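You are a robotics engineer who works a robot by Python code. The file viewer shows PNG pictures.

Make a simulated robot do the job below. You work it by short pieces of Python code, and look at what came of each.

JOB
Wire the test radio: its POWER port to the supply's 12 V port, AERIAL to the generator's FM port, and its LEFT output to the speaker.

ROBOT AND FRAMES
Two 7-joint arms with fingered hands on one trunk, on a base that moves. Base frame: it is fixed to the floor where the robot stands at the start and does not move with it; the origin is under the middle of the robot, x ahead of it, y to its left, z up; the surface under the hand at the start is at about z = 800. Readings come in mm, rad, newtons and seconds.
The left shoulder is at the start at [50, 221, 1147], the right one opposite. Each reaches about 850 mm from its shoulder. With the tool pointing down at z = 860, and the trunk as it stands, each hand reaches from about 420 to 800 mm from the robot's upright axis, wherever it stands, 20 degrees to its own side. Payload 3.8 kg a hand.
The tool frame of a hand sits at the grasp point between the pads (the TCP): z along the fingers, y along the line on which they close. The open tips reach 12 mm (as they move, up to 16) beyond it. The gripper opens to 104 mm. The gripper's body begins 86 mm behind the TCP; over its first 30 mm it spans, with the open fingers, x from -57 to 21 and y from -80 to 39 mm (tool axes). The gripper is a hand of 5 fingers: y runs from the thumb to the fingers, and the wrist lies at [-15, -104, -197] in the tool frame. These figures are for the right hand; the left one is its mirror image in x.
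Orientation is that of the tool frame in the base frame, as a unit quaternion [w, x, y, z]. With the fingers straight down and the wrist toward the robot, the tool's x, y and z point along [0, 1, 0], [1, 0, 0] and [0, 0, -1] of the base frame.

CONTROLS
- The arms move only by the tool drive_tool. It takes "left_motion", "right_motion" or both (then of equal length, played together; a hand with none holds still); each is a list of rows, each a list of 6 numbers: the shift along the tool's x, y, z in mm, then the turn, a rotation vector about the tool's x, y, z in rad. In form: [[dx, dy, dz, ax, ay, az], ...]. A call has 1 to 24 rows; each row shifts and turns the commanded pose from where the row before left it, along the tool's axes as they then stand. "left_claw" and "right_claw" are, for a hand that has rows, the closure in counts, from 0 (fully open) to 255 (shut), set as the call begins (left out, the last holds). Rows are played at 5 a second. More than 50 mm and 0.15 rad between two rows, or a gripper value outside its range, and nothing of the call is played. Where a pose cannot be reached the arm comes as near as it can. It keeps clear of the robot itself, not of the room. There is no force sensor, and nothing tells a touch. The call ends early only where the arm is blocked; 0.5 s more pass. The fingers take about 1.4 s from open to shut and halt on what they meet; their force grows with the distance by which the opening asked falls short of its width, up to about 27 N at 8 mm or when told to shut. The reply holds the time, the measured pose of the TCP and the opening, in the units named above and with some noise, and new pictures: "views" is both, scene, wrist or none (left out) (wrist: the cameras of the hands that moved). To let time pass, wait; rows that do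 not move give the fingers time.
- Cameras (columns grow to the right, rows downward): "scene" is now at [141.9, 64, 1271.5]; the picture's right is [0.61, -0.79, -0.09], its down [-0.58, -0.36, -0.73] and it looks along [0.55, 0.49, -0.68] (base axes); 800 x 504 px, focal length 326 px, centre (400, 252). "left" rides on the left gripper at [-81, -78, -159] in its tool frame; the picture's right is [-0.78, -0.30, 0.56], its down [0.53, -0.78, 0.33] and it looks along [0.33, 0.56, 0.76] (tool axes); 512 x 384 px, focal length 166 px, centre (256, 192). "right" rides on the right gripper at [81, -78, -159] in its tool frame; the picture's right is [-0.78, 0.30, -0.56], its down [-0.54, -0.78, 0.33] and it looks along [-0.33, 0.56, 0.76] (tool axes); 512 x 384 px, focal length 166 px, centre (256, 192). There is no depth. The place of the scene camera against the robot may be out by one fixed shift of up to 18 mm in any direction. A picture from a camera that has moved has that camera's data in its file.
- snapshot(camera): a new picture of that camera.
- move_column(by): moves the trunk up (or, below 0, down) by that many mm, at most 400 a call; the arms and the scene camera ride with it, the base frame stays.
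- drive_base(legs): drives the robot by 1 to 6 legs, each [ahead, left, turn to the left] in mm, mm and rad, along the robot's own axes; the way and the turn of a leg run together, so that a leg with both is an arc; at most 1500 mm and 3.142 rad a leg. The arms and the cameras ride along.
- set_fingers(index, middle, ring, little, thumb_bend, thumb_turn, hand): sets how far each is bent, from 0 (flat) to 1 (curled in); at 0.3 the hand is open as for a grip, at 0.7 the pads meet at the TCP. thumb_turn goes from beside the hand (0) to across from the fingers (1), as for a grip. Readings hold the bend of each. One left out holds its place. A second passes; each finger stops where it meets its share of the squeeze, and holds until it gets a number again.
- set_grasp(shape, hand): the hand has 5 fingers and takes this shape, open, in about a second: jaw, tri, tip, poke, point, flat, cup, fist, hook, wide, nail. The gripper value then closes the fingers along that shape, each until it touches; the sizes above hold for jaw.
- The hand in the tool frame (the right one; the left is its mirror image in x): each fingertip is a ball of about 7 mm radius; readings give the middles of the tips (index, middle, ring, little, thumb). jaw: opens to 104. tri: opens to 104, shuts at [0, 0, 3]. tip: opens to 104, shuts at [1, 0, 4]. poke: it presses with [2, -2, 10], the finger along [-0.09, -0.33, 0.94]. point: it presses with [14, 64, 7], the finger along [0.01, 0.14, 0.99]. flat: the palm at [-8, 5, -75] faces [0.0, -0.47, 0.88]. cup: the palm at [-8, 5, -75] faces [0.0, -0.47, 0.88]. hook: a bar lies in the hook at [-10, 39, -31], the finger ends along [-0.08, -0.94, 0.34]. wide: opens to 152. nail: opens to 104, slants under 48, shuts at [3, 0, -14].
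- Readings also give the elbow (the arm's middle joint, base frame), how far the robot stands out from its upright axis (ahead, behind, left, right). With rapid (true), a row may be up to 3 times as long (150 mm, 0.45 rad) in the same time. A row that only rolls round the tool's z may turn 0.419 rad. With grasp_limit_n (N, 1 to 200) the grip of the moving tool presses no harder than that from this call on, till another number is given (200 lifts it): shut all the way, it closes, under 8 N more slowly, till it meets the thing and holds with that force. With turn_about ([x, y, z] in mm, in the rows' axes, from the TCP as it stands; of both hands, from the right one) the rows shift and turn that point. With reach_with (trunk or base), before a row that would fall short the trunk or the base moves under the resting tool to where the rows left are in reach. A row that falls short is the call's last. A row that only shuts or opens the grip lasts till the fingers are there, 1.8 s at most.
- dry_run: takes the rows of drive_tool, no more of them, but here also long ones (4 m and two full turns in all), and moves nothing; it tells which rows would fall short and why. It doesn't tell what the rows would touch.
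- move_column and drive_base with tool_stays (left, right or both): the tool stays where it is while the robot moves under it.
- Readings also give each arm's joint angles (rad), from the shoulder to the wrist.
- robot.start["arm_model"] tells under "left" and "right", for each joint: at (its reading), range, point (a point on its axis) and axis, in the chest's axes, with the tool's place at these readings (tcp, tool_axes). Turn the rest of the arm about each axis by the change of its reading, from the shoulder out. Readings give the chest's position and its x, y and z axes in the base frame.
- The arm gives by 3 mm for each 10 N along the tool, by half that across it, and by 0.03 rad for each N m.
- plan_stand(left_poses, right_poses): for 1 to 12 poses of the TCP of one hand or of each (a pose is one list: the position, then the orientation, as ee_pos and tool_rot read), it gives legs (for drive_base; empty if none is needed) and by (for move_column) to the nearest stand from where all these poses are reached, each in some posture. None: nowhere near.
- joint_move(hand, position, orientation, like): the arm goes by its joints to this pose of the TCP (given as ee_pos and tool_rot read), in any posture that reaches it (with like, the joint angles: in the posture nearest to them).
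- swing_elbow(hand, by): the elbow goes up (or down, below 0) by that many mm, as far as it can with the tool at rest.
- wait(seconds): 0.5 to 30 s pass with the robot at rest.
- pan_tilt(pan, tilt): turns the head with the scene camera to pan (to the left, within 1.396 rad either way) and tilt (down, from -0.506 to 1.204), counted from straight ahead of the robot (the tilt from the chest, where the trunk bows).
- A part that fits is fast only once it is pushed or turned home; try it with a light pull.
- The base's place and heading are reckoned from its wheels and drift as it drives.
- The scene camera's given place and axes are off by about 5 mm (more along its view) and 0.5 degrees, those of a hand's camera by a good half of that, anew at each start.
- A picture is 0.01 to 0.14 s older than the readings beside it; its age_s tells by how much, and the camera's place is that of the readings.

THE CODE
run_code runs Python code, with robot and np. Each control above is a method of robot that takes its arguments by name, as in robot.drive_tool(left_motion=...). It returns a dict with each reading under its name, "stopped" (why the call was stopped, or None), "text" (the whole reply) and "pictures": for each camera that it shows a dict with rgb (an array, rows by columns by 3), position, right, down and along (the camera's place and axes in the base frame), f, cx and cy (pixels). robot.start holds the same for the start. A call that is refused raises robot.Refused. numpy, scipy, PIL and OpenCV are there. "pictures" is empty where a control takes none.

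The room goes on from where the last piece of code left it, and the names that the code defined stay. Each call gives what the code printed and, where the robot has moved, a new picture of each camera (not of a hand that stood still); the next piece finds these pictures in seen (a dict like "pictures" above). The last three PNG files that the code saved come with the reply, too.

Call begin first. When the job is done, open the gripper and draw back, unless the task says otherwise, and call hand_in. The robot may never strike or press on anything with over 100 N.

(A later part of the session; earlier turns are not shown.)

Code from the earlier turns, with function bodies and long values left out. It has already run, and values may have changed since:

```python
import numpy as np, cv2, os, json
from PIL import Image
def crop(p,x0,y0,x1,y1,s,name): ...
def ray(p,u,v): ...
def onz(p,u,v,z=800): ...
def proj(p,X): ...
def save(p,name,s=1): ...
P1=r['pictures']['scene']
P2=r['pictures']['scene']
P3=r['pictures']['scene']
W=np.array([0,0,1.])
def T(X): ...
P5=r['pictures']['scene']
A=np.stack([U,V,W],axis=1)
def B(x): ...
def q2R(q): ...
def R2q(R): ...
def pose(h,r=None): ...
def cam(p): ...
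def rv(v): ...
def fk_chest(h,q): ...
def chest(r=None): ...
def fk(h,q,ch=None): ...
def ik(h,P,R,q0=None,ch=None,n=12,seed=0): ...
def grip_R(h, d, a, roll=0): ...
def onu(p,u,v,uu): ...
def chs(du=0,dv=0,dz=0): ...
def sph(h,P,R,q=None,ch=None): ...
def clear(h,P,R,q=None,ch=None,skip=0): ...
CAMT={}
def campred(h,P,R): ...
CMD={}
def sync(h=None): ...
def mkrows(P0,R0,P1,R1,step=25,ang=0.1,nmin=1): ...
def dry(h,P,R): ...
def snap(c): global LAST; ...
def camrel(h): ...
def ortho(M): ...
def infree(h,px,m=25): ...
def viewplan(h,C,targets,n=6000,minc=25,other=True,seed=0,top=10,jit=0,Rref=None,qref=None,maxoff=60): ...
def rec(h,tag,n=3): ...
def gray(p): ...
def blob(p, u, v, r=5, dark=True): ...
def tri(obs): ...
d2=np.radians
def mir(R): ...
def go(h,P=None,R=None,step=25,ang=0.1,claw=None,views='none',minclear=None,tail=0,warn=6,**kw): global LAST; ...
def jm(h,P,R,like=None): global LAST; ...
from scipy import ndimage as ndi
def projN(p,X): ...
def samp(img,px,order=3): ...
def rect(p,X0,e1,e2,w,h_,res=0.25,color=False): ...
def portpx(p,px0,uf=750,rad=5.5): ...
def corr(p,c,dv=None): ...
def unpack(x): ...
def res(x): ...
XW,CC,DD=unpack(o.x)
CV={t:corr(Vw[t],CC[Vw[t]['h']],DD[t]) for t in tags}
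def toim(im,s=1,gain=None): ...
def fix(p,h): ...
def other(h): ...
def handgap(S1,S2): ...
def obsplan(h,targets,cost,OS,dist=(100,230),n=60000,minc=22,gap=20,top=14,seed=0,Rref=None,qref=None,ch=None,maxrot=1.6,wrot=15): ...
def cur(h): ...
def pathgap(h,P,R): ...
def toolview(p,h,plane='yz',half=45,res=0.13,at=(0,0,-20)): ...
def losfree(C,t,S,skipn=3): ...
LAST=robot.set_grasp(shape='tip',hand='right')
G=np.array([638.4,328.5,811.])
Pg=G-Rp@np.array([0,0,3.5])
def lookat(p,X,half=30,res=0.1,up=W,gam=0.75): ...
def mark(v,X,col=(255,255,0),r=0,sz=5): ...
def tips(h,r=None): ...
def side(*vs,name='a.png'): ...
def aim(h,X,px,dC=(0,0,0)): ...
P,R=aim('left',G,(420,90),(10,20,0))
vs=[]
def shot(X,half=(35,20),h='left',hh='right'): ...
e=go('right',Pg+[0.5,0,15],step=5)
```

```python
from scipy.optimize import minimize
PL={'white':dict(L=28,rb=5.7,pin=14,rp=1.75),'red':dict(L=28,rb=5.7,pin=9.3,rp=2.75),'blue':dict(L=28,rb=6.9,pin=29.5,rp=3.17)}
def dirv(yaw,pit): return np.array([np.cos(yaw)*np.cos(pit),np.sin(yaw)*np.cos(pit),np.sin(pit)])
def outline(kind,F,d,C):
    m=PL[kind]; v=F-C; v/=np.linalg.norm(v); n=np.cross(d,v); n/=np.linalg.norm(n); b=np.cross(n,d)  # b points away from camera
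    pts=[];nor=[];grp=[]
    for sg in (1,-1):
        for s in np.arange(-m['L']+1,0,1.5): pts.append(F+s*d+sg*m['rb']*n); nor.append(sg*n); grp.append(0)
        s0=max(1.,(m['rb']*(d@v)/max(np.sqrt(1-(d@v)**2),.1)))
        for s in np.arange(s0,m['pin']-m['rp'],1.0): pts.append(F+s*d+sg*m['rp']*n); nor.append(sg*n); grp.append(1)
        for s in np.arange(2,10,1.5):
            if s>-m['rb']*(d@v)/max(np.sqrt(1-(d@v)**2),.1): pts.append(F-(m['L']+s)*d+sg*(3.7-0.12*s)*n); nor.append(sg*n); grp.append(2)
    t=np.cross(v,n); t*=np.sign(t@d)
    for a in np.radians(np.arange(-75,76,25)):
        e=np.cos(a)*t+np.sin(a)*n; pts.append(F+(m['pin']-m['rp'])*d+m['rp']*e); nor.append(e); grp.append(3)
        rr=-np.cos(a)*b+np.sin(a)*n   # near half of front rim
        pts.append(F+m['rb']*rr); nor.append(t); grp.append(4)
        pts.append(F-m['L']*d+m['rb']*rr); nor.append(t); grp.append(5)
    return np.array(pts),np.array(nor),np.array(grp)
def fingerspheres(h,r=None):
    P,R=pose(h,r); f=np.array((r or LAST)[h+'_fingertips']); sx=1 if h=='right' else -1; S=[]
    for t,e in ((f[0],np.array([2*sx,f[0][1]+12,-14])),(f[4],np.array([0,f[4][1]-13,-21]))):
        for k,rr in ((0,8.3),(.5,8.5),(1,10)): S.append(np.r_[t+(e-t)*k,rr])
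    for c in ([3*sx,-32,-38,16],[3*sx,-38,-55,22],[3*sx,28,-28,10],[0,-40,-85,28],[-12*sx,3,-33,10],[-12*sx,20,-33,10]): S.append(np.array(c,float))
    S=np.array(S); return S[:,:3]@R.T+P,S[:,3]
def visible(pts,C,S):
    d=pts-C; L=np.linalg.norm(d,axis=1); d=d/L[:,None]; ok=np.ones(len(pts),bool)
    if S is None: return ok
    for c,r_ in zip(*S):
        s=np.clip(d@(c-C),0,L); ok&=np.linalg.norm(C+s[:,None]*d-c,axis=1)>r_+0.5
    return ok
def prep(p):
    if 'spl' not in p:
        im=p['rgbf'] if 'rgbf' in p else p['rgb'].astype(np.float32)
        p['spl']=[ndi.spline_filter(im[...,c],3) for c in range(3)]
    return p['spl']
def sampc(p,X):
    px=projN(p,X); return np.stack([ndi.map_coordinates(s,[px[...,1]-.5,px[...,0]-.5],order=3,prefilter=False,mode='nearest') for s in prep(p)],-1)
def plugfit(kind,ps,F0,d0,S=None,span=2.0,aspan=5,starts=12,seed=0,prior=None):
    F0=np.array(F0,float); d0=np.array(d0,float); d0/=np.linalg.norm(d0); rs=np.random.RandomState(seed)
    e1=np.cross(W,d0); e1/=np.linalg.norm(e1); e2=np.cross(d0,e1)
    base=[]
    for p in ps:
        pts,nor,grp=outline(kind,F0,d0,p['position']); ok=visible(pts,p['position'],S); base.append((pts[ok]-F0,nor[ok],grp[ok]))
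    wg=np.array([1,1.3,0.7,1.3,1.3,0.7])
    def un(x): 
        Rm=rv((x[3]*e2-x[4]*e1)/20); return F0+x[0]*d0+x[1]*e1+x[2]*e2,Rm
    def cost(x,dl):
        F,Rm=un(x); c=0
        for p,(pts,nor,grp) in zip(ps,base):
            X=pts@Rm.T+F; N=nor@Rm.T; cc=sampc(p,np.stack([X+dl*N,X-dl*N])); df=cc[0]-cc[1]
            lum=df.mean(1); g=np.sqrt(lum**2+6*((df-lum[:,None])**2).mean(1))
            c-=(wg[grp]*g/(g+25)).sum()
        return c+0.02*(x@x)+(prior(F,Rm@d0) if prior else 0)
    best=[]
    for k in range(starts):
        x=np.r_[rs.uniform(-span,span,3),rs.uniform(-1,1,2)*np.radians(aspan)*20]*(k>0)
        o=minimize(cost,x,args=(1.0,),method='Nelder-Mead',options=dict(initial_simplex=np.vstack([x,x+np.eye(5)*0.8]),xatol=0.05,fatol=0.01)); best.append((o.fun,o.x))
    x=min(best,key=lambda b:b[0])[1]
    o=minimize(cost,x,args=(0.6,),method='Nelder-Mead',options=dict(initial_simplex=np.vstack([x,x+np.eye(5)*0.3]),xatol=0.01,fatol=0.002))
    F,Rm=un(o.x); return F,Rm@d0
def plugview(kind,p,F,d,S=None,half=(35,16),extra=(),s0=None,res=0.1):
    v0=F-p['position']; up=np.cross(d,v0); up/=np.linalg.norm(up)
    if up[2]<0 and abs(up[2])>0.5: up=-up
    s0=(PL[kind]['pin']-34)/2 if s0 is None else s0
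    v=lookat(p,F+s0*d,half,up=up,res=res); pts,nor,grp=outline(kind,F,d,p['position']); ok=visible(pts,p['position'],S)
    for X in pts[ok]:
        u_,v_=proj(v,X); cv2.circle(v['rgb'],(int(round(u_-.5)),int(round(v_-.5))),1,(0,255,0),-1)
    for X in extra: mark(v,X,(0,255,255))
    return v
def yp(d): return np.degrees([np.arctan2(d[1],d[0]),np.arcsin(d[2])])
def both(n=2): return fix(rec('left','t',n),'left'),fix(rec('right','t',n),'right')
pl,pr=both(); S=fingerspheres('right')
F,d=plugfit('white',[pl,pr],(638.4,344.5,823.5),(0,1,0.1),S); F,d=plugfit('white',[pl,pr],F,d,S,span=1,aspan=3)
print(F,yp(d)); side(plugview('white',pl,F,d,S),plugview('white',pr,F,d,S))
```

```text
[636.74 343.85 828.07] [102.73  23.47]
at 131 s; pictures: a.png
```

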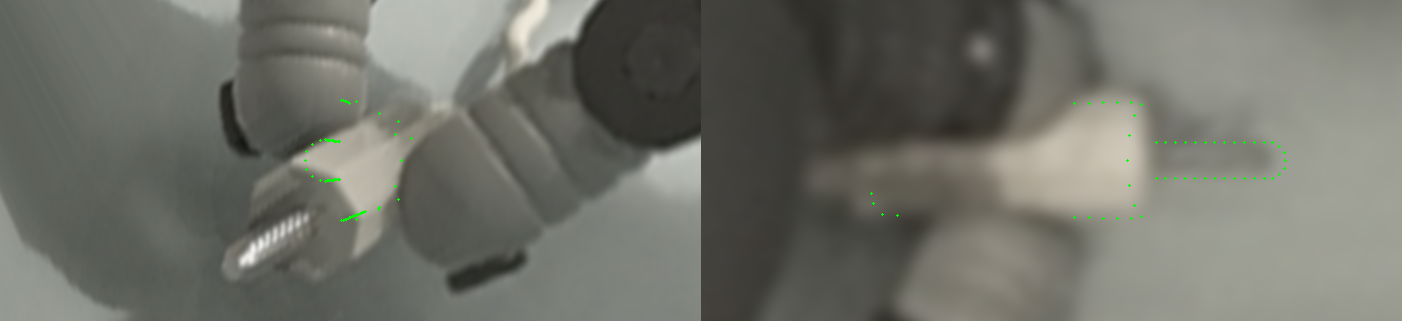

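```python
va,vb=plugview('white',pl,F,d,S),plugview('white',pr,F,d,S)
Tt,e1_=tri([(va,np.array([238,262.])),(vb,np.array([565,160.]))]); Ff,e2_=tri([(va,np.array([305,222.])),(vb,np.array([446,160.]))])
print(Tt,Ff,np.linalg.norm(Tt-Ff),yp((Tt-Ff)/np.linalg.norm(Tt-Ff)),e1_,e2_)
F,d=plugfit('white',[pl,pr],Ff,Tt-Ff,S,span=0.7,aspan=2)
print(F,yp(d)); side(plugview('white',pl,F,d,S),plugview('white',pr,F,d,S)); print(tips('right')[[0,4]])
```

```text
[638.04 357.01 821.29] [638.24 344.75 821.38] 12.263077660898507 [90.92 -0.45] [array([-6.97, -8.58]), array([-0.54, -9.5 ])] [array([-7.72, -9.5 ]), array([ -0.57, -11.44])]
[638.99 343.71 820.96] [93.97 -0.79]
[[648.3  329.02 825.09]
 [626.51 328.18 826.27]]
at 131 s; pictures: a.png
```

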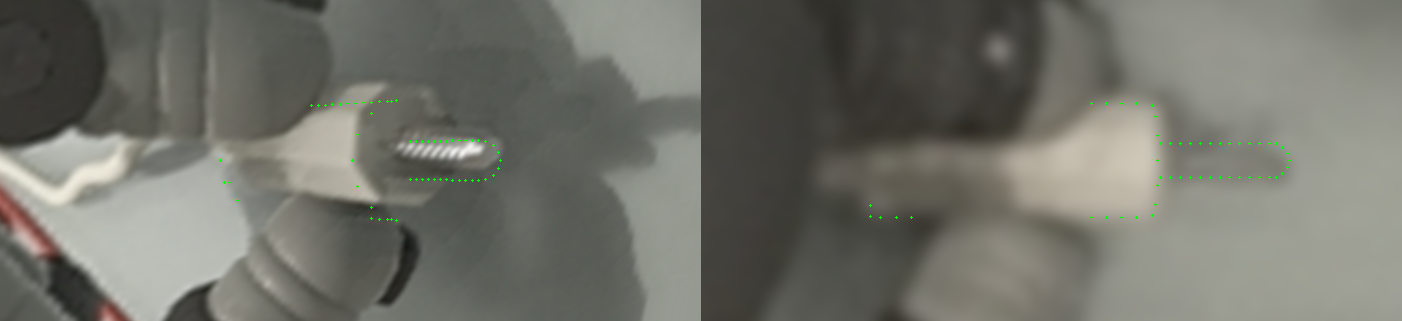

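```python
def incam(h,p,F,d):
    M=np.stack([p['right'],p['down'],p['along']],axis=1); return M.T@(F-p['position']),M.T@d
def handcrop(p,h,half=(30,30),res=0.1):
    c,M=CAMT[h]; q=dict(p); q.update(position=c,right=M[:,0],down=M[:,1],along=M[:,2]); sx=1 if h=='right' else -1
    return lookat(q,(6*sx,0,10),half,res=res,up=np.array([1.*sx,0,0]))
v0=handcrop(pr,'right',(24,32))
print(go('left',CMD['left'][0]+[0,120,30],minclear=15))
print(go('right',CMD['right'][0]+[0,0,35],step=10))
R45=grip_R('right',dirv(d2(45),0),d2(30)); R00=grip_R('right',(1,0,0),d2(30))
print(go('right',(600,230,865),R45,step=15,minclear=15)); v1=handcrop(snap('right'),'right',(24,32)); print(LAST['right_opening'])
print(go('right',(600,190,865),grip_R('right',dirv(d2(10),0),d2(30)),step=15,minclear=15)); v2=handcrop(snap('right'),'right',(24,32)); print(LAST['right_opening'],LAST['right_joint angles'])
side(v0,v1,v2)
```

```text
(array([-0.87,  1.21, -2.02]), array([ 0.01, -0.13, -0.33]))
(array([0.4 , 0.48, 0.77]), array([ 0.18,  0.16, -0.14]))
(array([-0.72,  0.91,  1.  ]), array([ 0.13, -0.21, -0.08]))
0.0
(array([-0.74,  1.32,  1.6 ]), array([ 0.19,  0.09, -0.12]))
0.0 [0.901, -0.047, -0.979, 1.445, -0.239, -2.009, 2.3]
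at 138 s; pictures: scene, right, left, a.png
```

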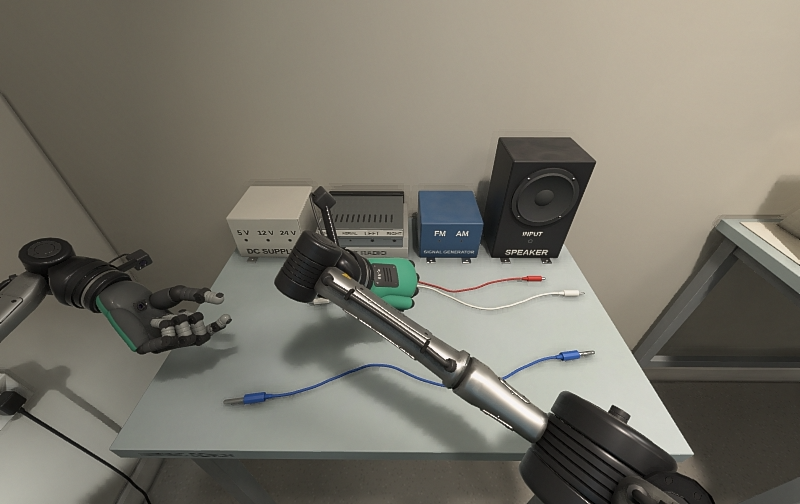

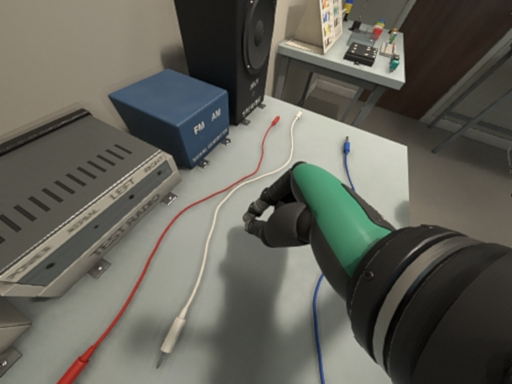

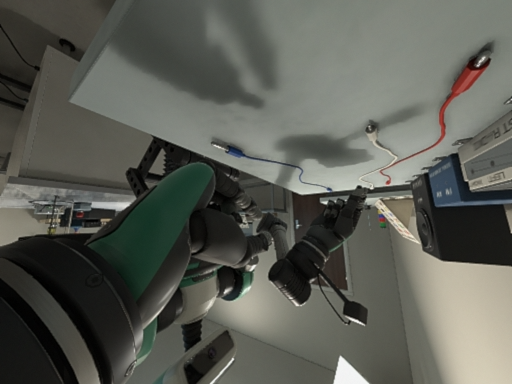

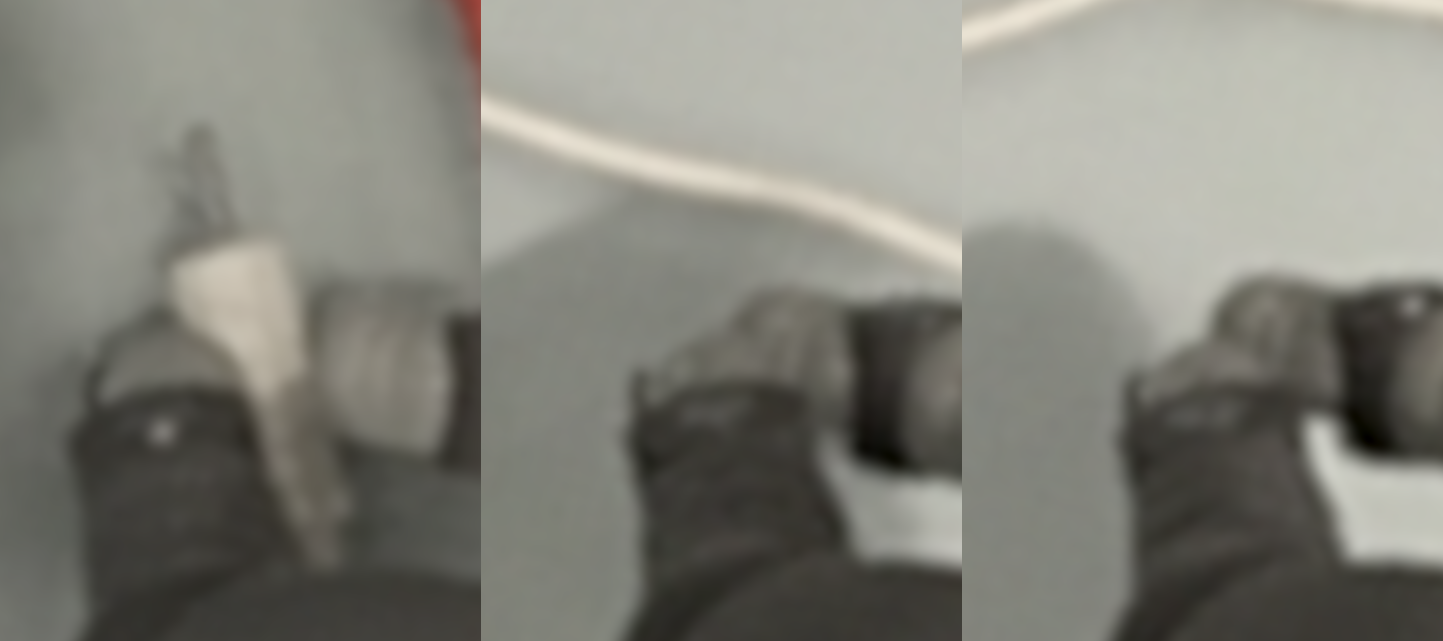

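```python
LAST=robot.set_grasp(shape='nail',hand='right'); go('right',claw=200)
print(LAST['right_opening'],LAST['right_fingertips'])
R0v=grip_R('right',(0,1,0),0)
print(go('right',(610,260,870),R45,minclear=15))
print(go('right',(610,290,850),R0v,minclear=15))
pl,pr=both()
def topview(p,X,half=(45,30),z=805.5,res=0.125):
    X=np.array([X[0],X[1],z]); im,a,b=rect(p,X,(0,-1,0),(-1,0,0),half[0],half[1],res,True); im=toim(im)
    for vv in range(int(np.ceil((X[1]-half[0])/10))*10,int(X[1]+half[0]),10):
        j=int(round((X[1]+half[0]-vv)/res)); cv2.line(im,(j,0),(j,8),(255,255,0),1); cv2.putText(im,str(vv),(j-14,22),0,0.4,(255,255,0),1)
    for uu in range(int(np.ceil((X[0]-half[1])/10))*10,int(X[0]+half[1]),10):
        j=int(round((X[0]+half[1]-uu)/res)); cv2.line(im,(0,j),(8,j),(255,255,0),1); cv2.putText(im,str(uu),(10,j+4),0,0.4,(255,255,0),1)
    return dict(rgb=im,xy=lambda x,y: np.array([X[0]+half[1]-y*res,X[1]+half[0]-x*res,z]),pix=lambda Q:(int(round((X[1]+half[0]-Q[1])/res)),int(round((X[0]+half[1]-Q[0])/res))))
ps=fix(rec('scene','t'),'scene')
side(topview(pr,(635,325)),topview(pl,(635,325)))
```

```text
22.0 [[2.6, 15.3, -14.4], [-8.7, -4.6, -47.7], [-24.5, -6.4, -56.1], [-35.9, -7.7, -62.7], [1.9, -18.6, -16.3]]
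(array([ 1.06, -0.26,  0.8 ]), array([-0.23,  0.21,  0.06]))
(array([0.56, 0.64, 0.2 ]), array([0.19, 0.12, 0.02]))
at 146 s; pictures: scene, right, a.png
```

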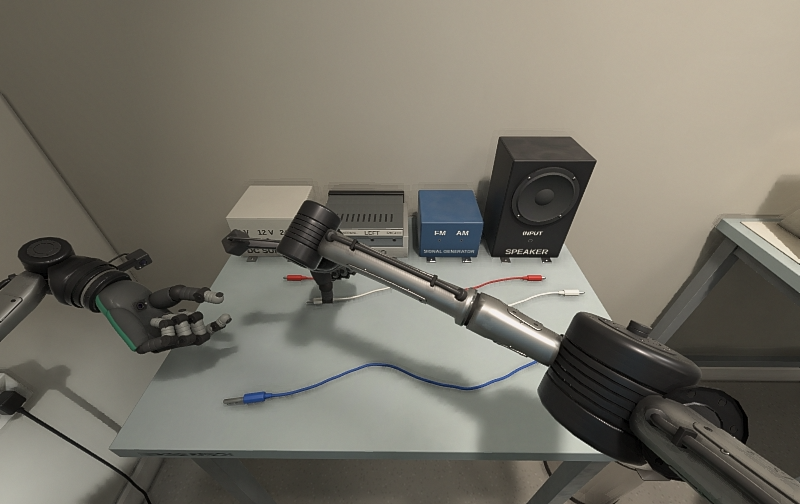

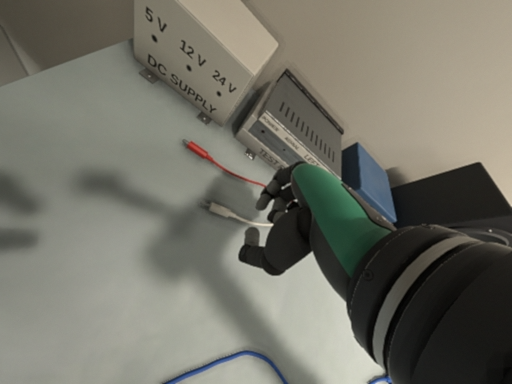

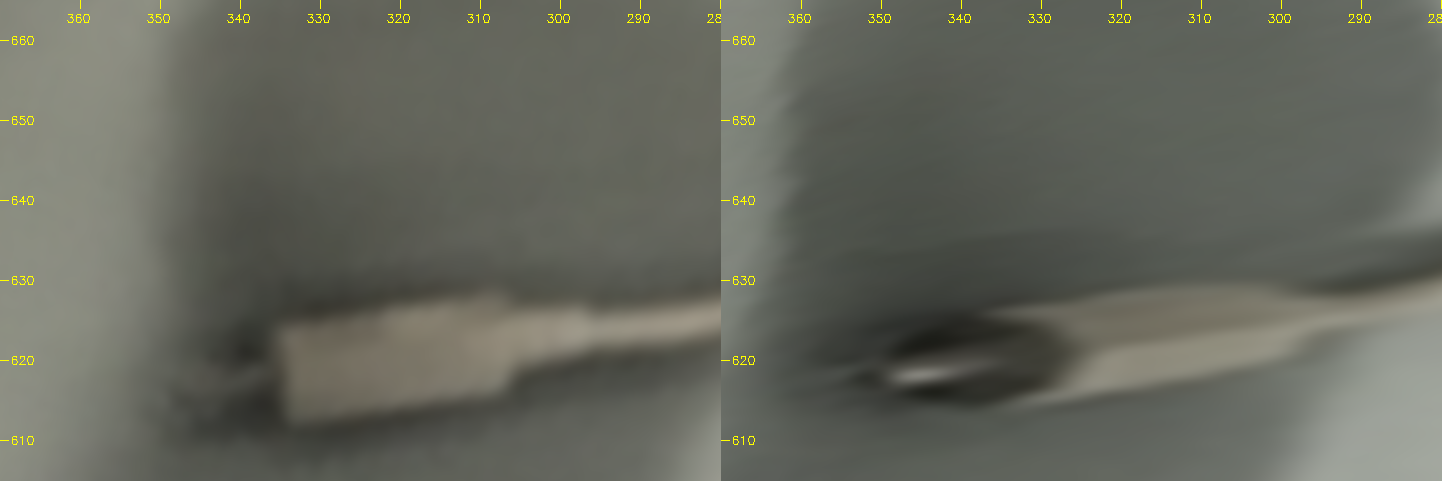

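```python
d=dirv(d2(98),0); Fw=np.array([618.3,334.7,805.5]); G=Fw-18*d
Rp=grip_R('right',d,0); Pg=G-Rp@np.array([3,-1.3,0]); Pg[2]=793.5
print(go('right',Pg+[0,0,25],Rp,step=15))
print(go('left',CMD['left'][0]+[-15,-125,-30],minclear=12)); print(handgap(cur('left'),cur('right')))
vs=[]
for dz in (6,3,1.5,0):
    e=go('right',Pg+[0,0,dz],step=5)
    print(dz,e,tips('right')[[0,4]].ravel(),LAST['right_opening'],LAST['right_bend'])
    vs.append(shot(G+[0,0,3]))
Image.fromarray(np.vstack([np.hstack([v['rgb'] for v in vs[i:i+2]]) for i in (0,2)])).save('a.png')
```

```text
(array([-0.16, -1.47,  0.4 ]), array([-0.23,  0.12, -0.11]))
(array([-1.11,  1.14, -2.32]), array([ 0.  , -0.06, -0.42]))
21.88580548814582
6 (array([-0.36, -0.71,  0.5 ]), array([-0.14,  0.18, -0.11])) [640.83 317.3  813.43 602.69 313.53 814.66] 21.9 [0.72, 0.93, 0.95, 0.96, 0.5, 1.0]
3 (array([-0.2 , -0.13,  0.2 ]), array([-0.14,  0.18, -0.11])) [640.99 317.89 810.13 602.85 314.12 811.36] 21.9 [0.72, 0.93, 0.95, 0.96, 0.5, 1.0]
1.5 (array([ 0.67,  0.57, -1.1 ]), array([-0.14,  0.18, -0.21])) [641.88 318.55 807.33 603.73 314.85 808.56] 21.9 [0.72, 0.93, 0.95, 0.96, 0.5, 1.0]
0 (array([ 0.92, -0.09,  0.2 ]), array([-0.14,  0.18, -0.11])) [642.11 317.92 807.13 603.97 314.15 808.36] 21.9 [0.72, 0.93, 0.95, 0.96, 0.5, 1.0]
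at 151 s; pictures: scene, right, left, a.png
```

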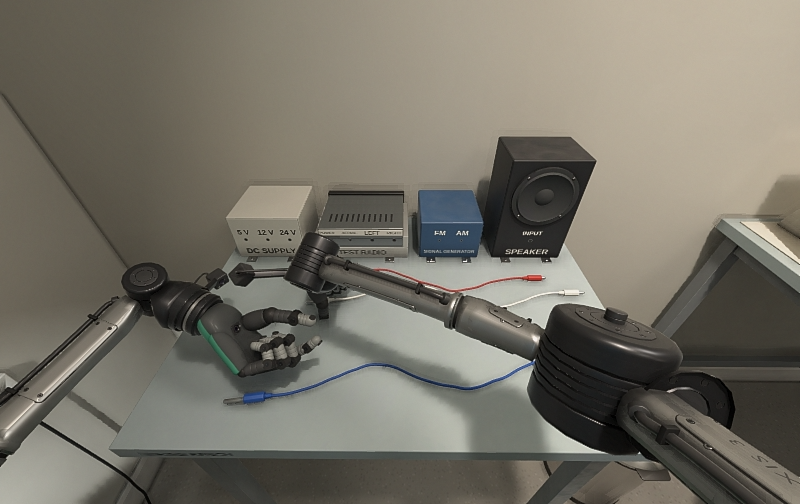

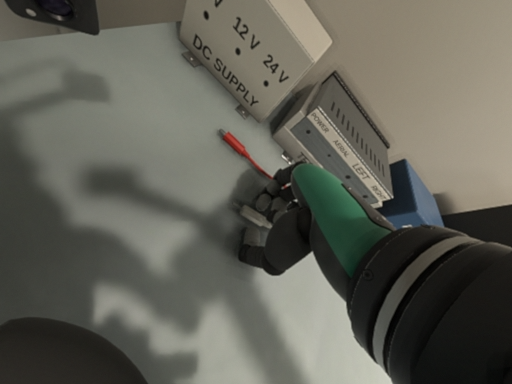

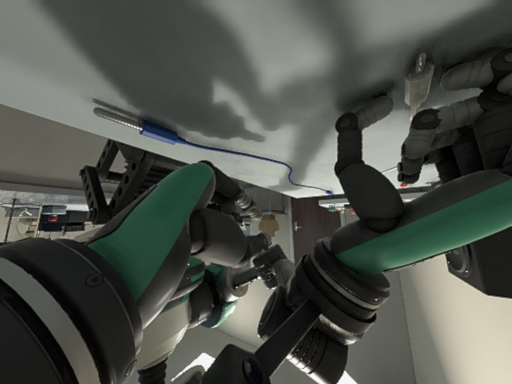

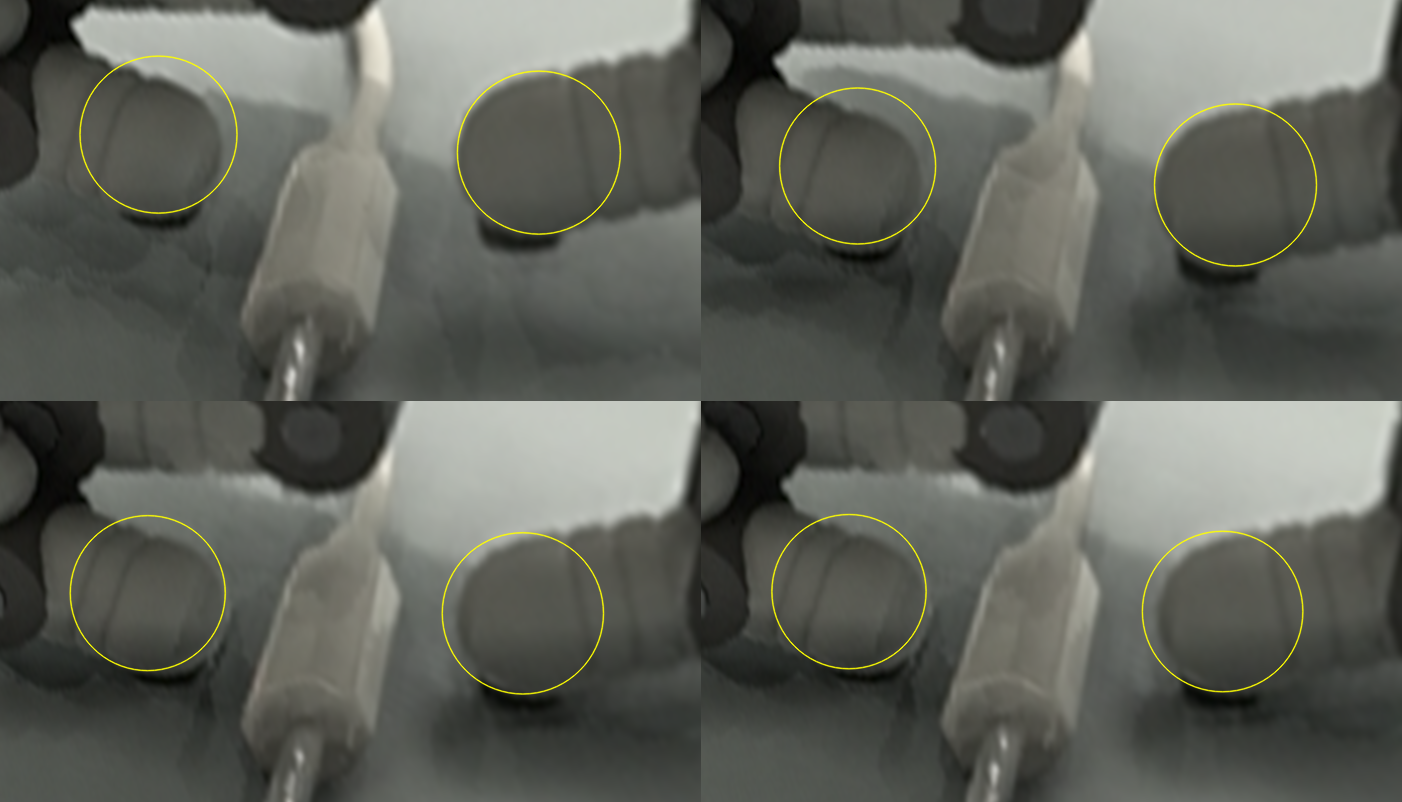

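```python
vs=[]
go('right',Pg+[0,0,0.5])
e=go('right',claw=255,grasp_limit_n=5); print(e,LAST['right_opening'],LAST['right_fingertips'],LAST['right_bend'])
vs.append(shot(G+[0,0,3]))
e=go('right',Pg+[0,0,16],step=8); print(e,LAST['right_opening'],LAST['right_fingertips'],LAST['right_bend'])
vs.append(shot(G+[0,0,18]))
LAST=robot.wait(seconds=3); print(LAST['right_opening']); vs.append(shot(G+[0,0,18]))
LAST=robot.wait(seconds=6); print(LAST['right_opening']); vs.append(shot(G+[0,0,18]))
Image.fromarray(np.vstack([np.hstack([v['rgb'] for v in vs[i:i+2]]) for i in (0,2)])).save('a.png')
```

```text
(array([1.24, 1.08, 0.9 ]), array([-0.14,  0.18, -0.21])) 6.5 [[4.1, 9.4, -12.5], [-9.1, -4.0, -52.1], [-25.1, -6.7, -59.7], [-35.6, -6.8, -65.7], [3.2, -13.7, -16.1]] [0.75, 0.96, 0.98, 0.99, 0.5, 1.0]
(array([-1.57,  0.73,  0.5 ]), array([-0.14,  0.18, -0.21])) 6.2 [[4.1, 9.4, -12.5], [-9.1, -2.8, -57.5], [-24.7, -5.0, -64.2], [-35.7, -5.4, -69.2], [3.3, -13.0, -14.5]] [0.75, 0.99, 1.0, 1.0, 0.5, 1.0]
6.2
6.5
at 163 s; pictures: scene, right, a.png
```

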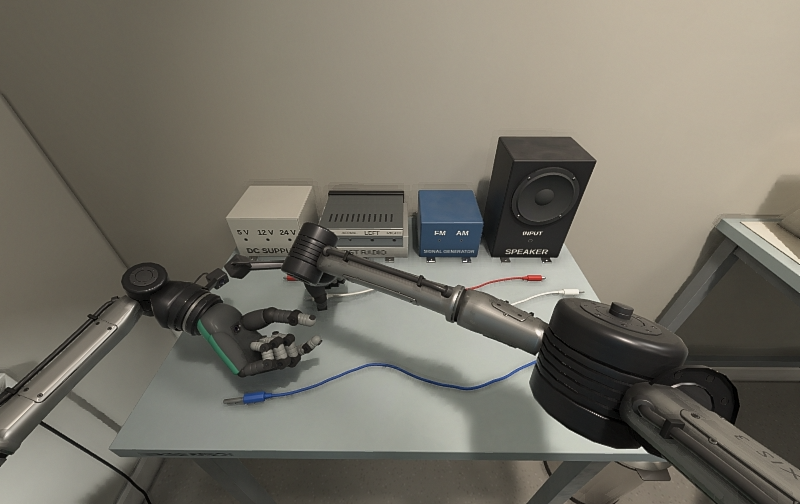

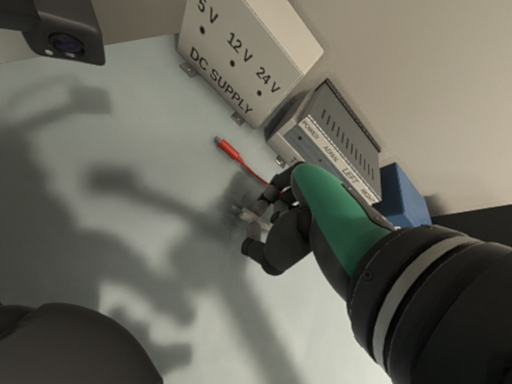

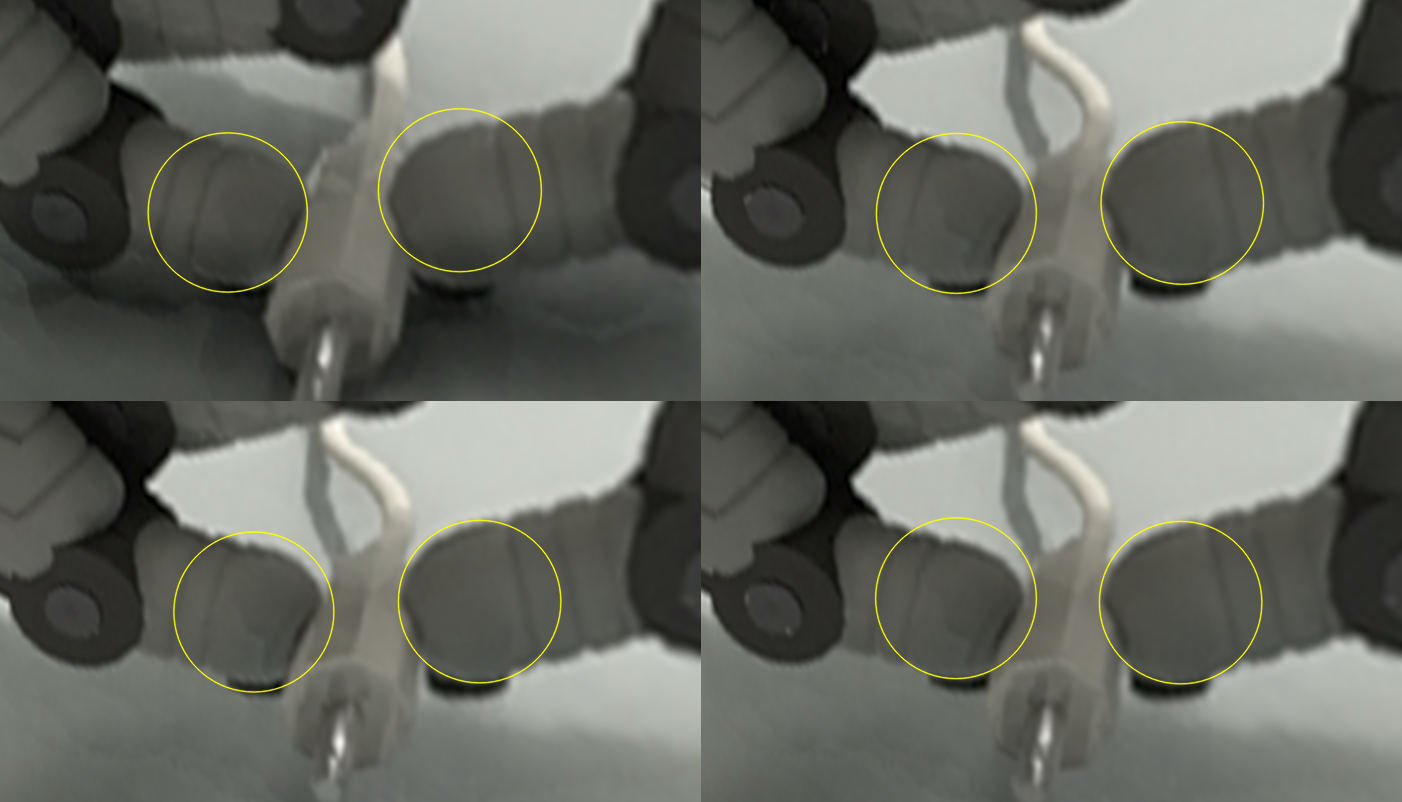

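```python
vs=[];hs=[]
for f in (10,16,27):
    e=go('right',claw=255,grasp_limit_n=f,tail=4); LAST=robot.wait(seconds=2); print(f,e,LAST['right_opening'],np.array(LAST['right_fingertips'])[[0,4]].ravel())
    vs.append(shot(G+[0,0,18],(23,20))); hs.append(handcrop(snap('right'),'right',(23,28)))
Image.fromarray(np.vstack([np.hstack([v['rgb'] for v in x]) for x in (vs,hs)])).save('a.png')
```

```text
10 (array([-1.39,  0.65,  0.7 ]), array([-0.14,  0.18, -0.21])) 4.9 [  2.9   8.9 -13.6   3.2 -12.4 -15. ]
16 (array([-1.39,  0.65,  0.7 ]), array([-0.14,  0.18, -0.21])) 4.4 [  4.3   7.7 -13.5   3.2 -12.4 -15. ]
27 (array([-1.39,  0.65,  0.7 ]), array([-0.14,  0.18, -0.21])) 4.2 [  4.3   7.7 -13.5   3.2 -12.4 -15. ]
at 173 s; pictures: scene, a.png
```

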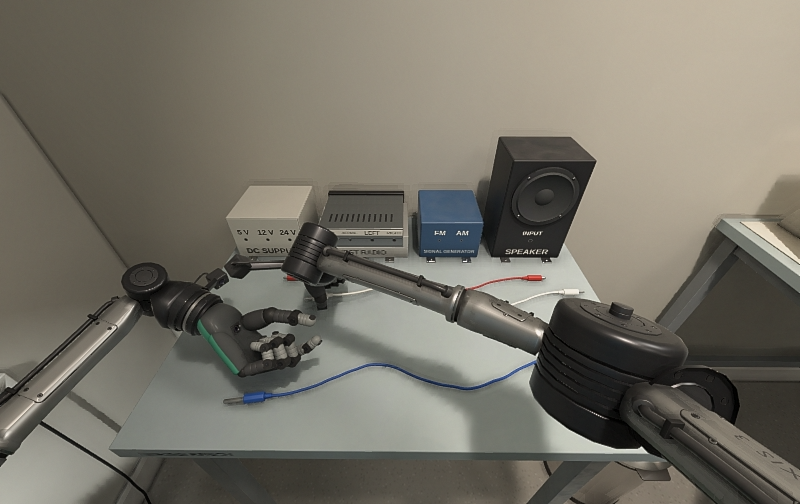

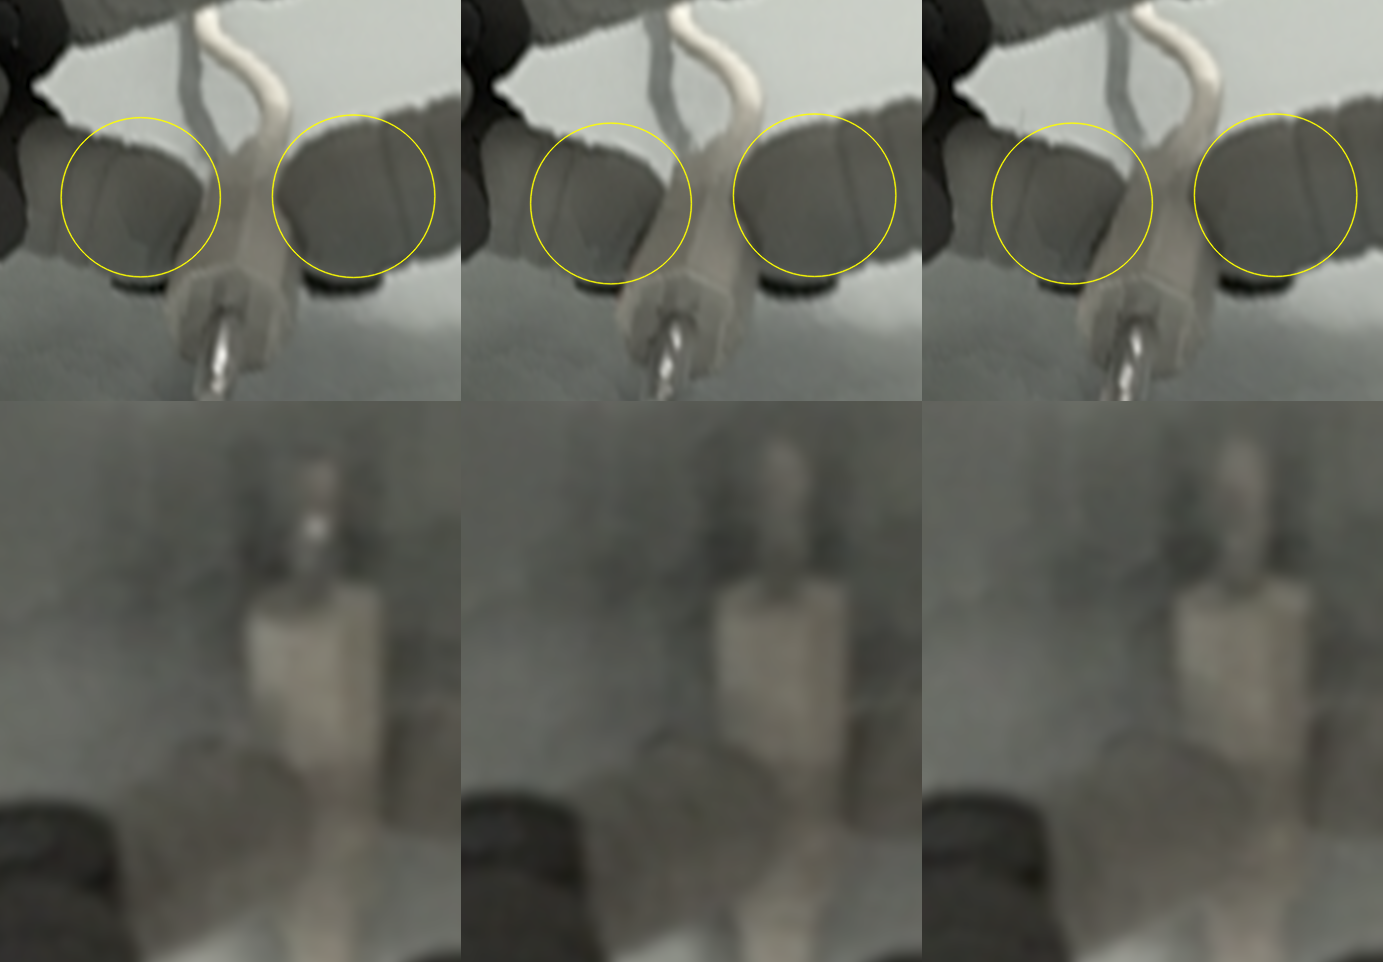

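```python
def chb(u,v,yaw=0,dz=0):
    c0=np.array([12.5,0,1152.]); Rz=rv([0,0,yaw]); return (np.array([u,v,dz])+Rz@c0, Rz@rv([0,0.141,0]))
print(chest(),chb(38,187.7))
qlow=np.array([0.9,0.1,-0.8,1.3,-0.2,-1.8,2.2]); qhigh=np.array([1.67,0.3,-2.0,1.2,-2.2,1.5,-0.2])
print(grip_R('right',(1,0,0),0,d2(20))@np.array([-15,-104,-197]))
for rel in (-250,-150,-50,50):
  for bu in (38,-40):
    for roll in (-20,0,20,40):
        R=grip_R('right',(1,0,0),0,d2(roll)); P=np.array([730,277,851])-R@np.array([3.5,-2,-11]); ch=chb(bu,277-rel)
        s=''
        for q0 in (qlow,qhigh):
            o=ik('right',P,R,q0=q0,ch=ch)[0]; s+=' | e%.0f m%.2f %s'%(o[0],o[1],o[2])
        print(rel,bu,roll,s)
```

```text
(array([  51.08,  188.02, 1152.9 ]), array([[ 0.99,  0.  ,  0.14],
       [-0.  ,  1.  , -0.  ],
       [-0.14, -0.  ,  0.99]])) (array([  50.5,  187.7, 1152. ]), array([[ 0.99,  0.  ,  0.14],
       [ 0.  ,  1.  ,  0.  ],
       [-0.14,  0.  ,  0.99]]))
[-15.    30.35 220.69]
-250 38 -20  | e25 m0.16 [ 1.39 -0.13 -0.79  0.19 -0.23 -1.65  1.87] | e25 m0.16 [ 1.51 -0.11 -2.05  0.19 -2.1   1.6  -1.17]
-250 38 0  | e10 m0.16 [ 1.48 -0.03 -0.94  0.19  0.28 -1.57  1.8 ] | e10 m0.16 [ 1.57 -0.02 -1.92  0.19 -1.89  1.51 -1.28]
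-250 38 20  | e4 m0.16 [ 1.5   0.06 -0.73  0.2   0.43 -1.52  1.66] | e4 m0.16 [ 1.59  0.1  -1.73  0.2  -1.73  1.45 -1.43]
-250 38 40  | e7 m0.16 [ 1.49  0.17 -0.64  0.19  0.71 -1.49  1.51] | e7 m0.16 [ 1.57  0.21 -1.6   0.2  -1.49  1.42 -1.59]
-250 -40 -20  | e85 m0.16 [ 1.41 -0.11 -0.7   0.19 -0.32 -1.52  1.85] | e85 m0.16 [ 1.54 -0.09 -2.08  0.19 -2.08  1.48 -1.19]
-250 -40 0  | e72 m0.16 [ 1.48 -0.03 -0.78  0.19  0.11 -1.45  1.78] | e72 m0.16 [ 1.59 -0.01 -2.02  0.19 -1.8   1.38 -1.28]
-250 -40 20  | e67 m0.16 [ 1.51  0.07 -0.76  0.19  0.45 -1.4   1.67] | e67 m0.16 [ 1.62  0.09 -1.93  0.19 -1.54  1.32 -1.41]
-250 -40 40  | e69 m0.16 [ 1.5   0.16 -0.66  0.19  0.72 -1.38  1.55] | e69 m0.16 [ 1.59  0.2  -1.7   0.19 -1.41  1.29 -1.56]
-150 38 -20  | e47 m0.12 [ 1.39 -0.28 -0.77  0.19 -0.27 -1.73  1.95] | e47 m0.14 [ 1.52 -0.26 -2.08  0.19 -2.05  1.68 -1.09]
-150 38 0  | e26 m0.16 [ 1.49 -0.18 -1.11  0.19  0.43 -1.63  1.93] | e26 m0.16 [ 1.57 -0.17 -1.92  0.19 -1.88  1.57 -1.16]
-150 38 20  | e11 m0.16 [ 1.5  -0.1  -0.74  0.19  0.41 -1.55  1.81] | e11 m0.16 [ 1.59 -0.06 -1.76  0.19 -1.7   1.48 -1.28]
-150 38 40  | e5 m0.16 [ 1.49  0.01 -0.6   0.2   0.63 -1.49  1.67] | e5 m0.16 [ 1.57  0.06 -1.58  0.2  -1.53  1.42 -1.43]
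-150 -40 -20  | e105 m0.16 [ 1.41 -0.24 -0.78  0.19 -0.24 -1.59  1.93] | e105 m0.16 [ 1.55 -0.22 -2.13  0.19 -2.    1.54 -1.11]
-150 -40 0  | e86 m0.16 [ 1.49 -0.15 -0.94  0.19  0.26 -1.51  1.9 ] | e86 m0.16 [ 1.59 -0.15 -2.03  0.19 -1.78  1.44 -1.17]
-150 -40 20  | e73 m0.16 [ 1.49 -0.09 -0.6   0.19  0.27 -1.44  1.79] | e73 m0.16 [ 1.61 -0.05 -1.88  0.19 -1.59  1.35 -1.28]
-150 -40 40  | e67 m0.16 [ 1.48 -0.02 -0.24  0.19  0.27 -1.39  1.66] | e67 m0.16 [ 1.6   0.05 -1.8   0.19 -1.33  1.28 -1.42]
-50 38 -20  | e79 m0.03 [ 1.47 -0.37 -1.57  0.2   0.6  -1.77  2.11] | e79 m0.03 [ 1.48 -0.37 -1.63  0.2  -2.49  1.76 -1.03]
-50 38 0  | e52 m0.05 [ 1.44 -0.35 -0.57  0.19 -0.12 -1.67  2.  ] | e52 m0.09 [ 1.57 -0.31 -1.91  0.19 -1.88  1.61 -1.04]
-50 38 20  | e30 m0.16 [ 1.51 -0.23 -1.    0.19  0.65 -1.55  1.97] | e30 m0.16 [ 1.59 -0.21 -1.75  0.19 -1.72  1.49 -1.13]
-50 38 40  | e15 m0.16 [ 1.48 -0.15 -0.58  0.19  0.58 -1.47  1.82] | e15 m0.16 [ 1.58 -0.1  -1.63  0.19 -1.51  1.39 -1.28]
-50 -40 -20  | e134 m0.05 [ 1.43 -0.35 -1.01  0.19  0.   -1.64  2.02] | e134 m0.07 [ 1.52 -0.34 -1.86  0.19 -2.25  1.61 -1.05]
-50 -40 0  | e110 m0.13 [ 1.52 -0.27 -1.28  0.19  0.61 -1.53  2.04] | e110 m0.14 [ 1.57 -0.27 -1.78  0.19 -2.02  1.49 -1.08]
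-50 -40 20  | e90 m0.16 [ 1.51 -0.2  -0.84  0.19  0.49 -1.44  1.94] | e90 m0.16 [ 1.6  -0.18 -1.8   0.19 -1.68  1.37 -1.15]
-50 -40 40  | e77 m0.16 [ 1.49 -0.13 -0.59  0.19  0.58 -1.36  1.82] | e77 m0.16 [ 1.59 -0.08 -1.73  0.19 -1.42  1.27 -1.28]
50 38 -20  | e123 m0.03 [ 1.48 -0.37 -1.57  0.4   0.65 -1.84  2.23] | e123 m0.03 [ 1.48 -0.37 -1.57  0.4  -2.49  1.84 -0.91]
50 38 0  | e90 m0.03 [ 1.54 -0.37 -1.57  0.29  0.94 -1.66  2.22] | e90 m0.03 [ 1.54 -0.37 -1.57  0.29 -2.2   1.66 -0.92]
50 38 20  | e60 m0.05 [ 1.54 -0.35 -1.34  0.19  0.99 -1.51  2.13] | e60 m0.05 [ 1.58 -0.35 -1.73  0.19 -1.75  1.47 -1.  ]
50 38 40  | e37 m0.11 [ 1.48 -0.29 -0.68  0.19  0.64 -1.42  1.98] | e37 m0.15 [ 1.57 -0.25 -1.6   0.19 -1.57  1.34 -1.12]
50 -40 -20  | e173 m0.03 [ 1.5  -0.37 -1.57  0.3   0.62 -1.68  2.16] | e173 m0.03 [ 1.5  -0.37 -1.57  0.3  -2.52  1.68 -0.98]
50 -40 0  | e143 m0.03 [ 1.55 -0.37 -1.58  0.2   0.93 -1.51  2.16] | e143 m0.03 [ 1.55 -0.37 -1.58  0.21 -2.21  1.51 -0.98]
50 -40 20  | e117 m0.07 [ 1.49 -0.34 -0.74  0.19  0.38 -1.43  2.06] | e117 m0.10 [ 1.59 -0.3  -1.68  0.19 -1.8   1.36 -1.03]
50 -40 40  | e97 m0.12 [ 1.47 -0.28 -0.37  0.19  0.33 -1.32  1.94] | e97 m0.16 [ 1.57 -0.22 -1.62  0.19 -1.56  1.24 -1.14]
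at 173 s; pictures: none, as the robot has not moved
```

```python
ps0=robot.start['pictures']
crop(ps0['right'],0,260,220,384,5,'a.png'); crop(ps0['left'],400,210,512,384,5,'b.png')
for z in (100,250,350):
    print(z,[onz(ps0['right'],u,v,z)[:2].round() for u,v in [(15,375),(30,335),(60,303),(100,292),(140,297),(175,312),(186,328),(180,360)]])
    print(z,[onz(P5,u,v,z)[:2].round() for u,v in [(170,338),(230,308),(300,290),(365,285),(430,288),(520,312),(620,378)]])
# legs
sc=lambda p: corr(cam(p),CC['scene'])
for p,(u,v) in [(P3,(262,491)),(P3,(272,484)),(P1,(355,290)),(P1,(518,366)),(P5,(392,243)),(P2,(402,384))]: print(onz(sc(p),u,v,0))
p=CV['s1']
for u,v in [(111,451),(693,454)]: print(onz(p,u,v,800))
print(robot.plan_stand(right_poses=[[float(x) for x in B((727,275,840))]+R2q(A@grip_R('right',(1,0,0),0,0))]))
```

```text
100 [array([-100.,  247.]), array([  8., 294.]), array([121., 285.]), array([195., 181.]), array([223.,   9.]), array([ 207., -196.]), array([ 154., -293.]), array([  26., -333.])]
100 [array([ 83., 769.]), array([182., 580.]), array([243., 345.]), array([261., 121.]), array([ 250., -104.]), array([ 168., -408.]), array([ -44., -716.])]
250 [array([-43., 231.]), array([ 51., 273.]), array([150., 264.]), array([214., 174.]), array([239.,  24.]), array([ 225., -155.]), array([ 179., -240.]), array([  67., -275.])]
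250 [array([ 88., 666.]), array([173., 502.]), array([226., 299.]), array([241., 105.]), array([232., -90.]), array([ 161., -354.]), array([ -22., -621.])]
350 [array([ -5., 221.]), array([ 80., 258.]), array([169., 251.]), array([227., 169.]), array([249.,  33.]), array([ 236., -128.]), array([ 195., -205.]), array([  94., -236.])]
350 [array([ 91., 598.]), array([168., 451.]), array([215., 269.]), array([229.,  94.]), array([220., -81.]), array([ 157., -318.]), array([  -8., -557.])]
[406.93 526.84   0.  ]
[427.4  499.78   0.  ]
[418.96 506.74  -0.  ]
[ 407.01 -175.8     0.  ]
[ 397.48 -168.99    0.  ]
[ 406.03 -679.57    0.  ]
[365.28 554.55 800.  ]
[ 359.02 -211.1   800.  ]
{'stopped': None, 'text': 'legs: [[150.0, 75.0, 0.0], [0.0, 0.0, 0.262]]\nby: -100.0', 'legs': [[150.0, 75.0, 0.0], [0.0, 0.0, 0.262]], 'by': -100.0, 'pictures': {}}
at 173 s; pictures: scene, a.png, b.png
```

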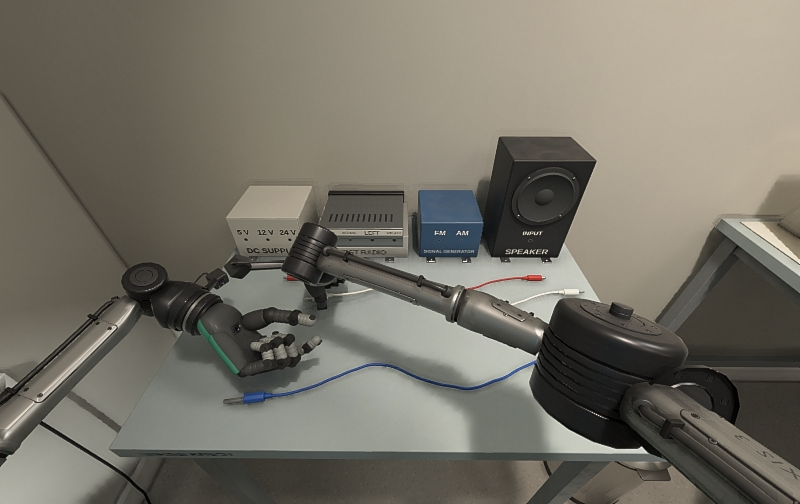

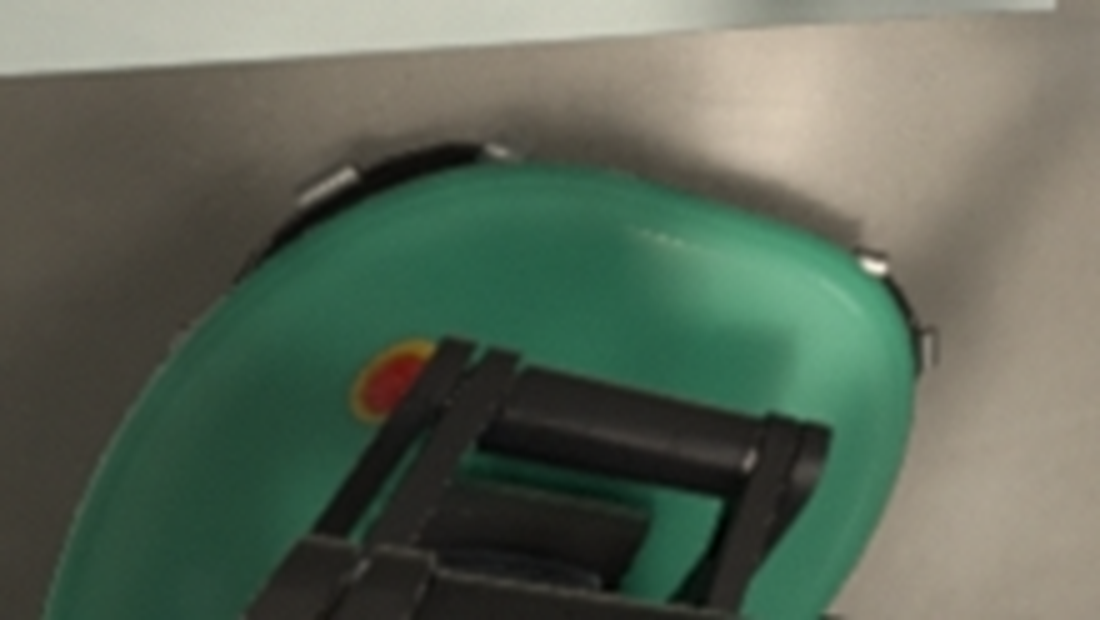

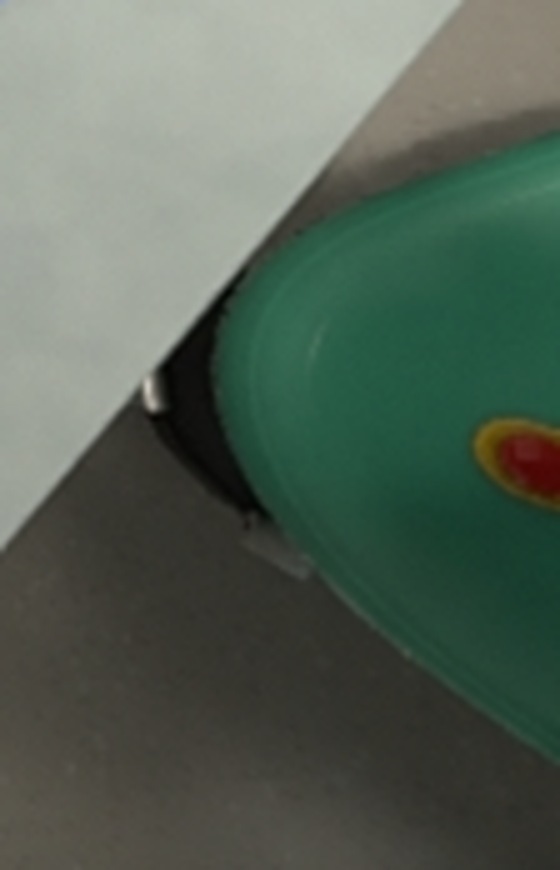

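```python
hs=[handcrop(snap('right'),'right',(23,28))]
print(go('left',CMD['left'][0]+[0,130,40],minclear=12))
print(go('right',CMD['right'][0]+[0,0,35],step=8,grasp_limit_n=20)); hs.append(handcrop(snap('right'),'right',(23,28))); print(LAST['right_opening'])
print(go('right',(560,200,845),grip_R('right',dirv(d2(40),0),0,d2(20)),step=10,ang=0.07,minclear=15)); hs.append(handcrop(snap('right'),'right',(23,28))); print(LAST['right_opening'],LAST['right_joint angles'])
side(*hs)
```

```text
(array([ 0.95,  0.36, -0.92]), array([ 0.05, -0.05, -0.27]))
(array([ 1.21, -0.89,  0.2 ]), array([-0.14,  0.18, -0.21]))
3.7
(array([-0.4,  0.2,  0.1]), array([ 0.01,  0.33, -0.08]))
3.7 [1.23, 0.185, -1.185, 1.412, 0.766, -1.859, 1.89]
at 179 s; pictures: scene, right, left, a.png
```

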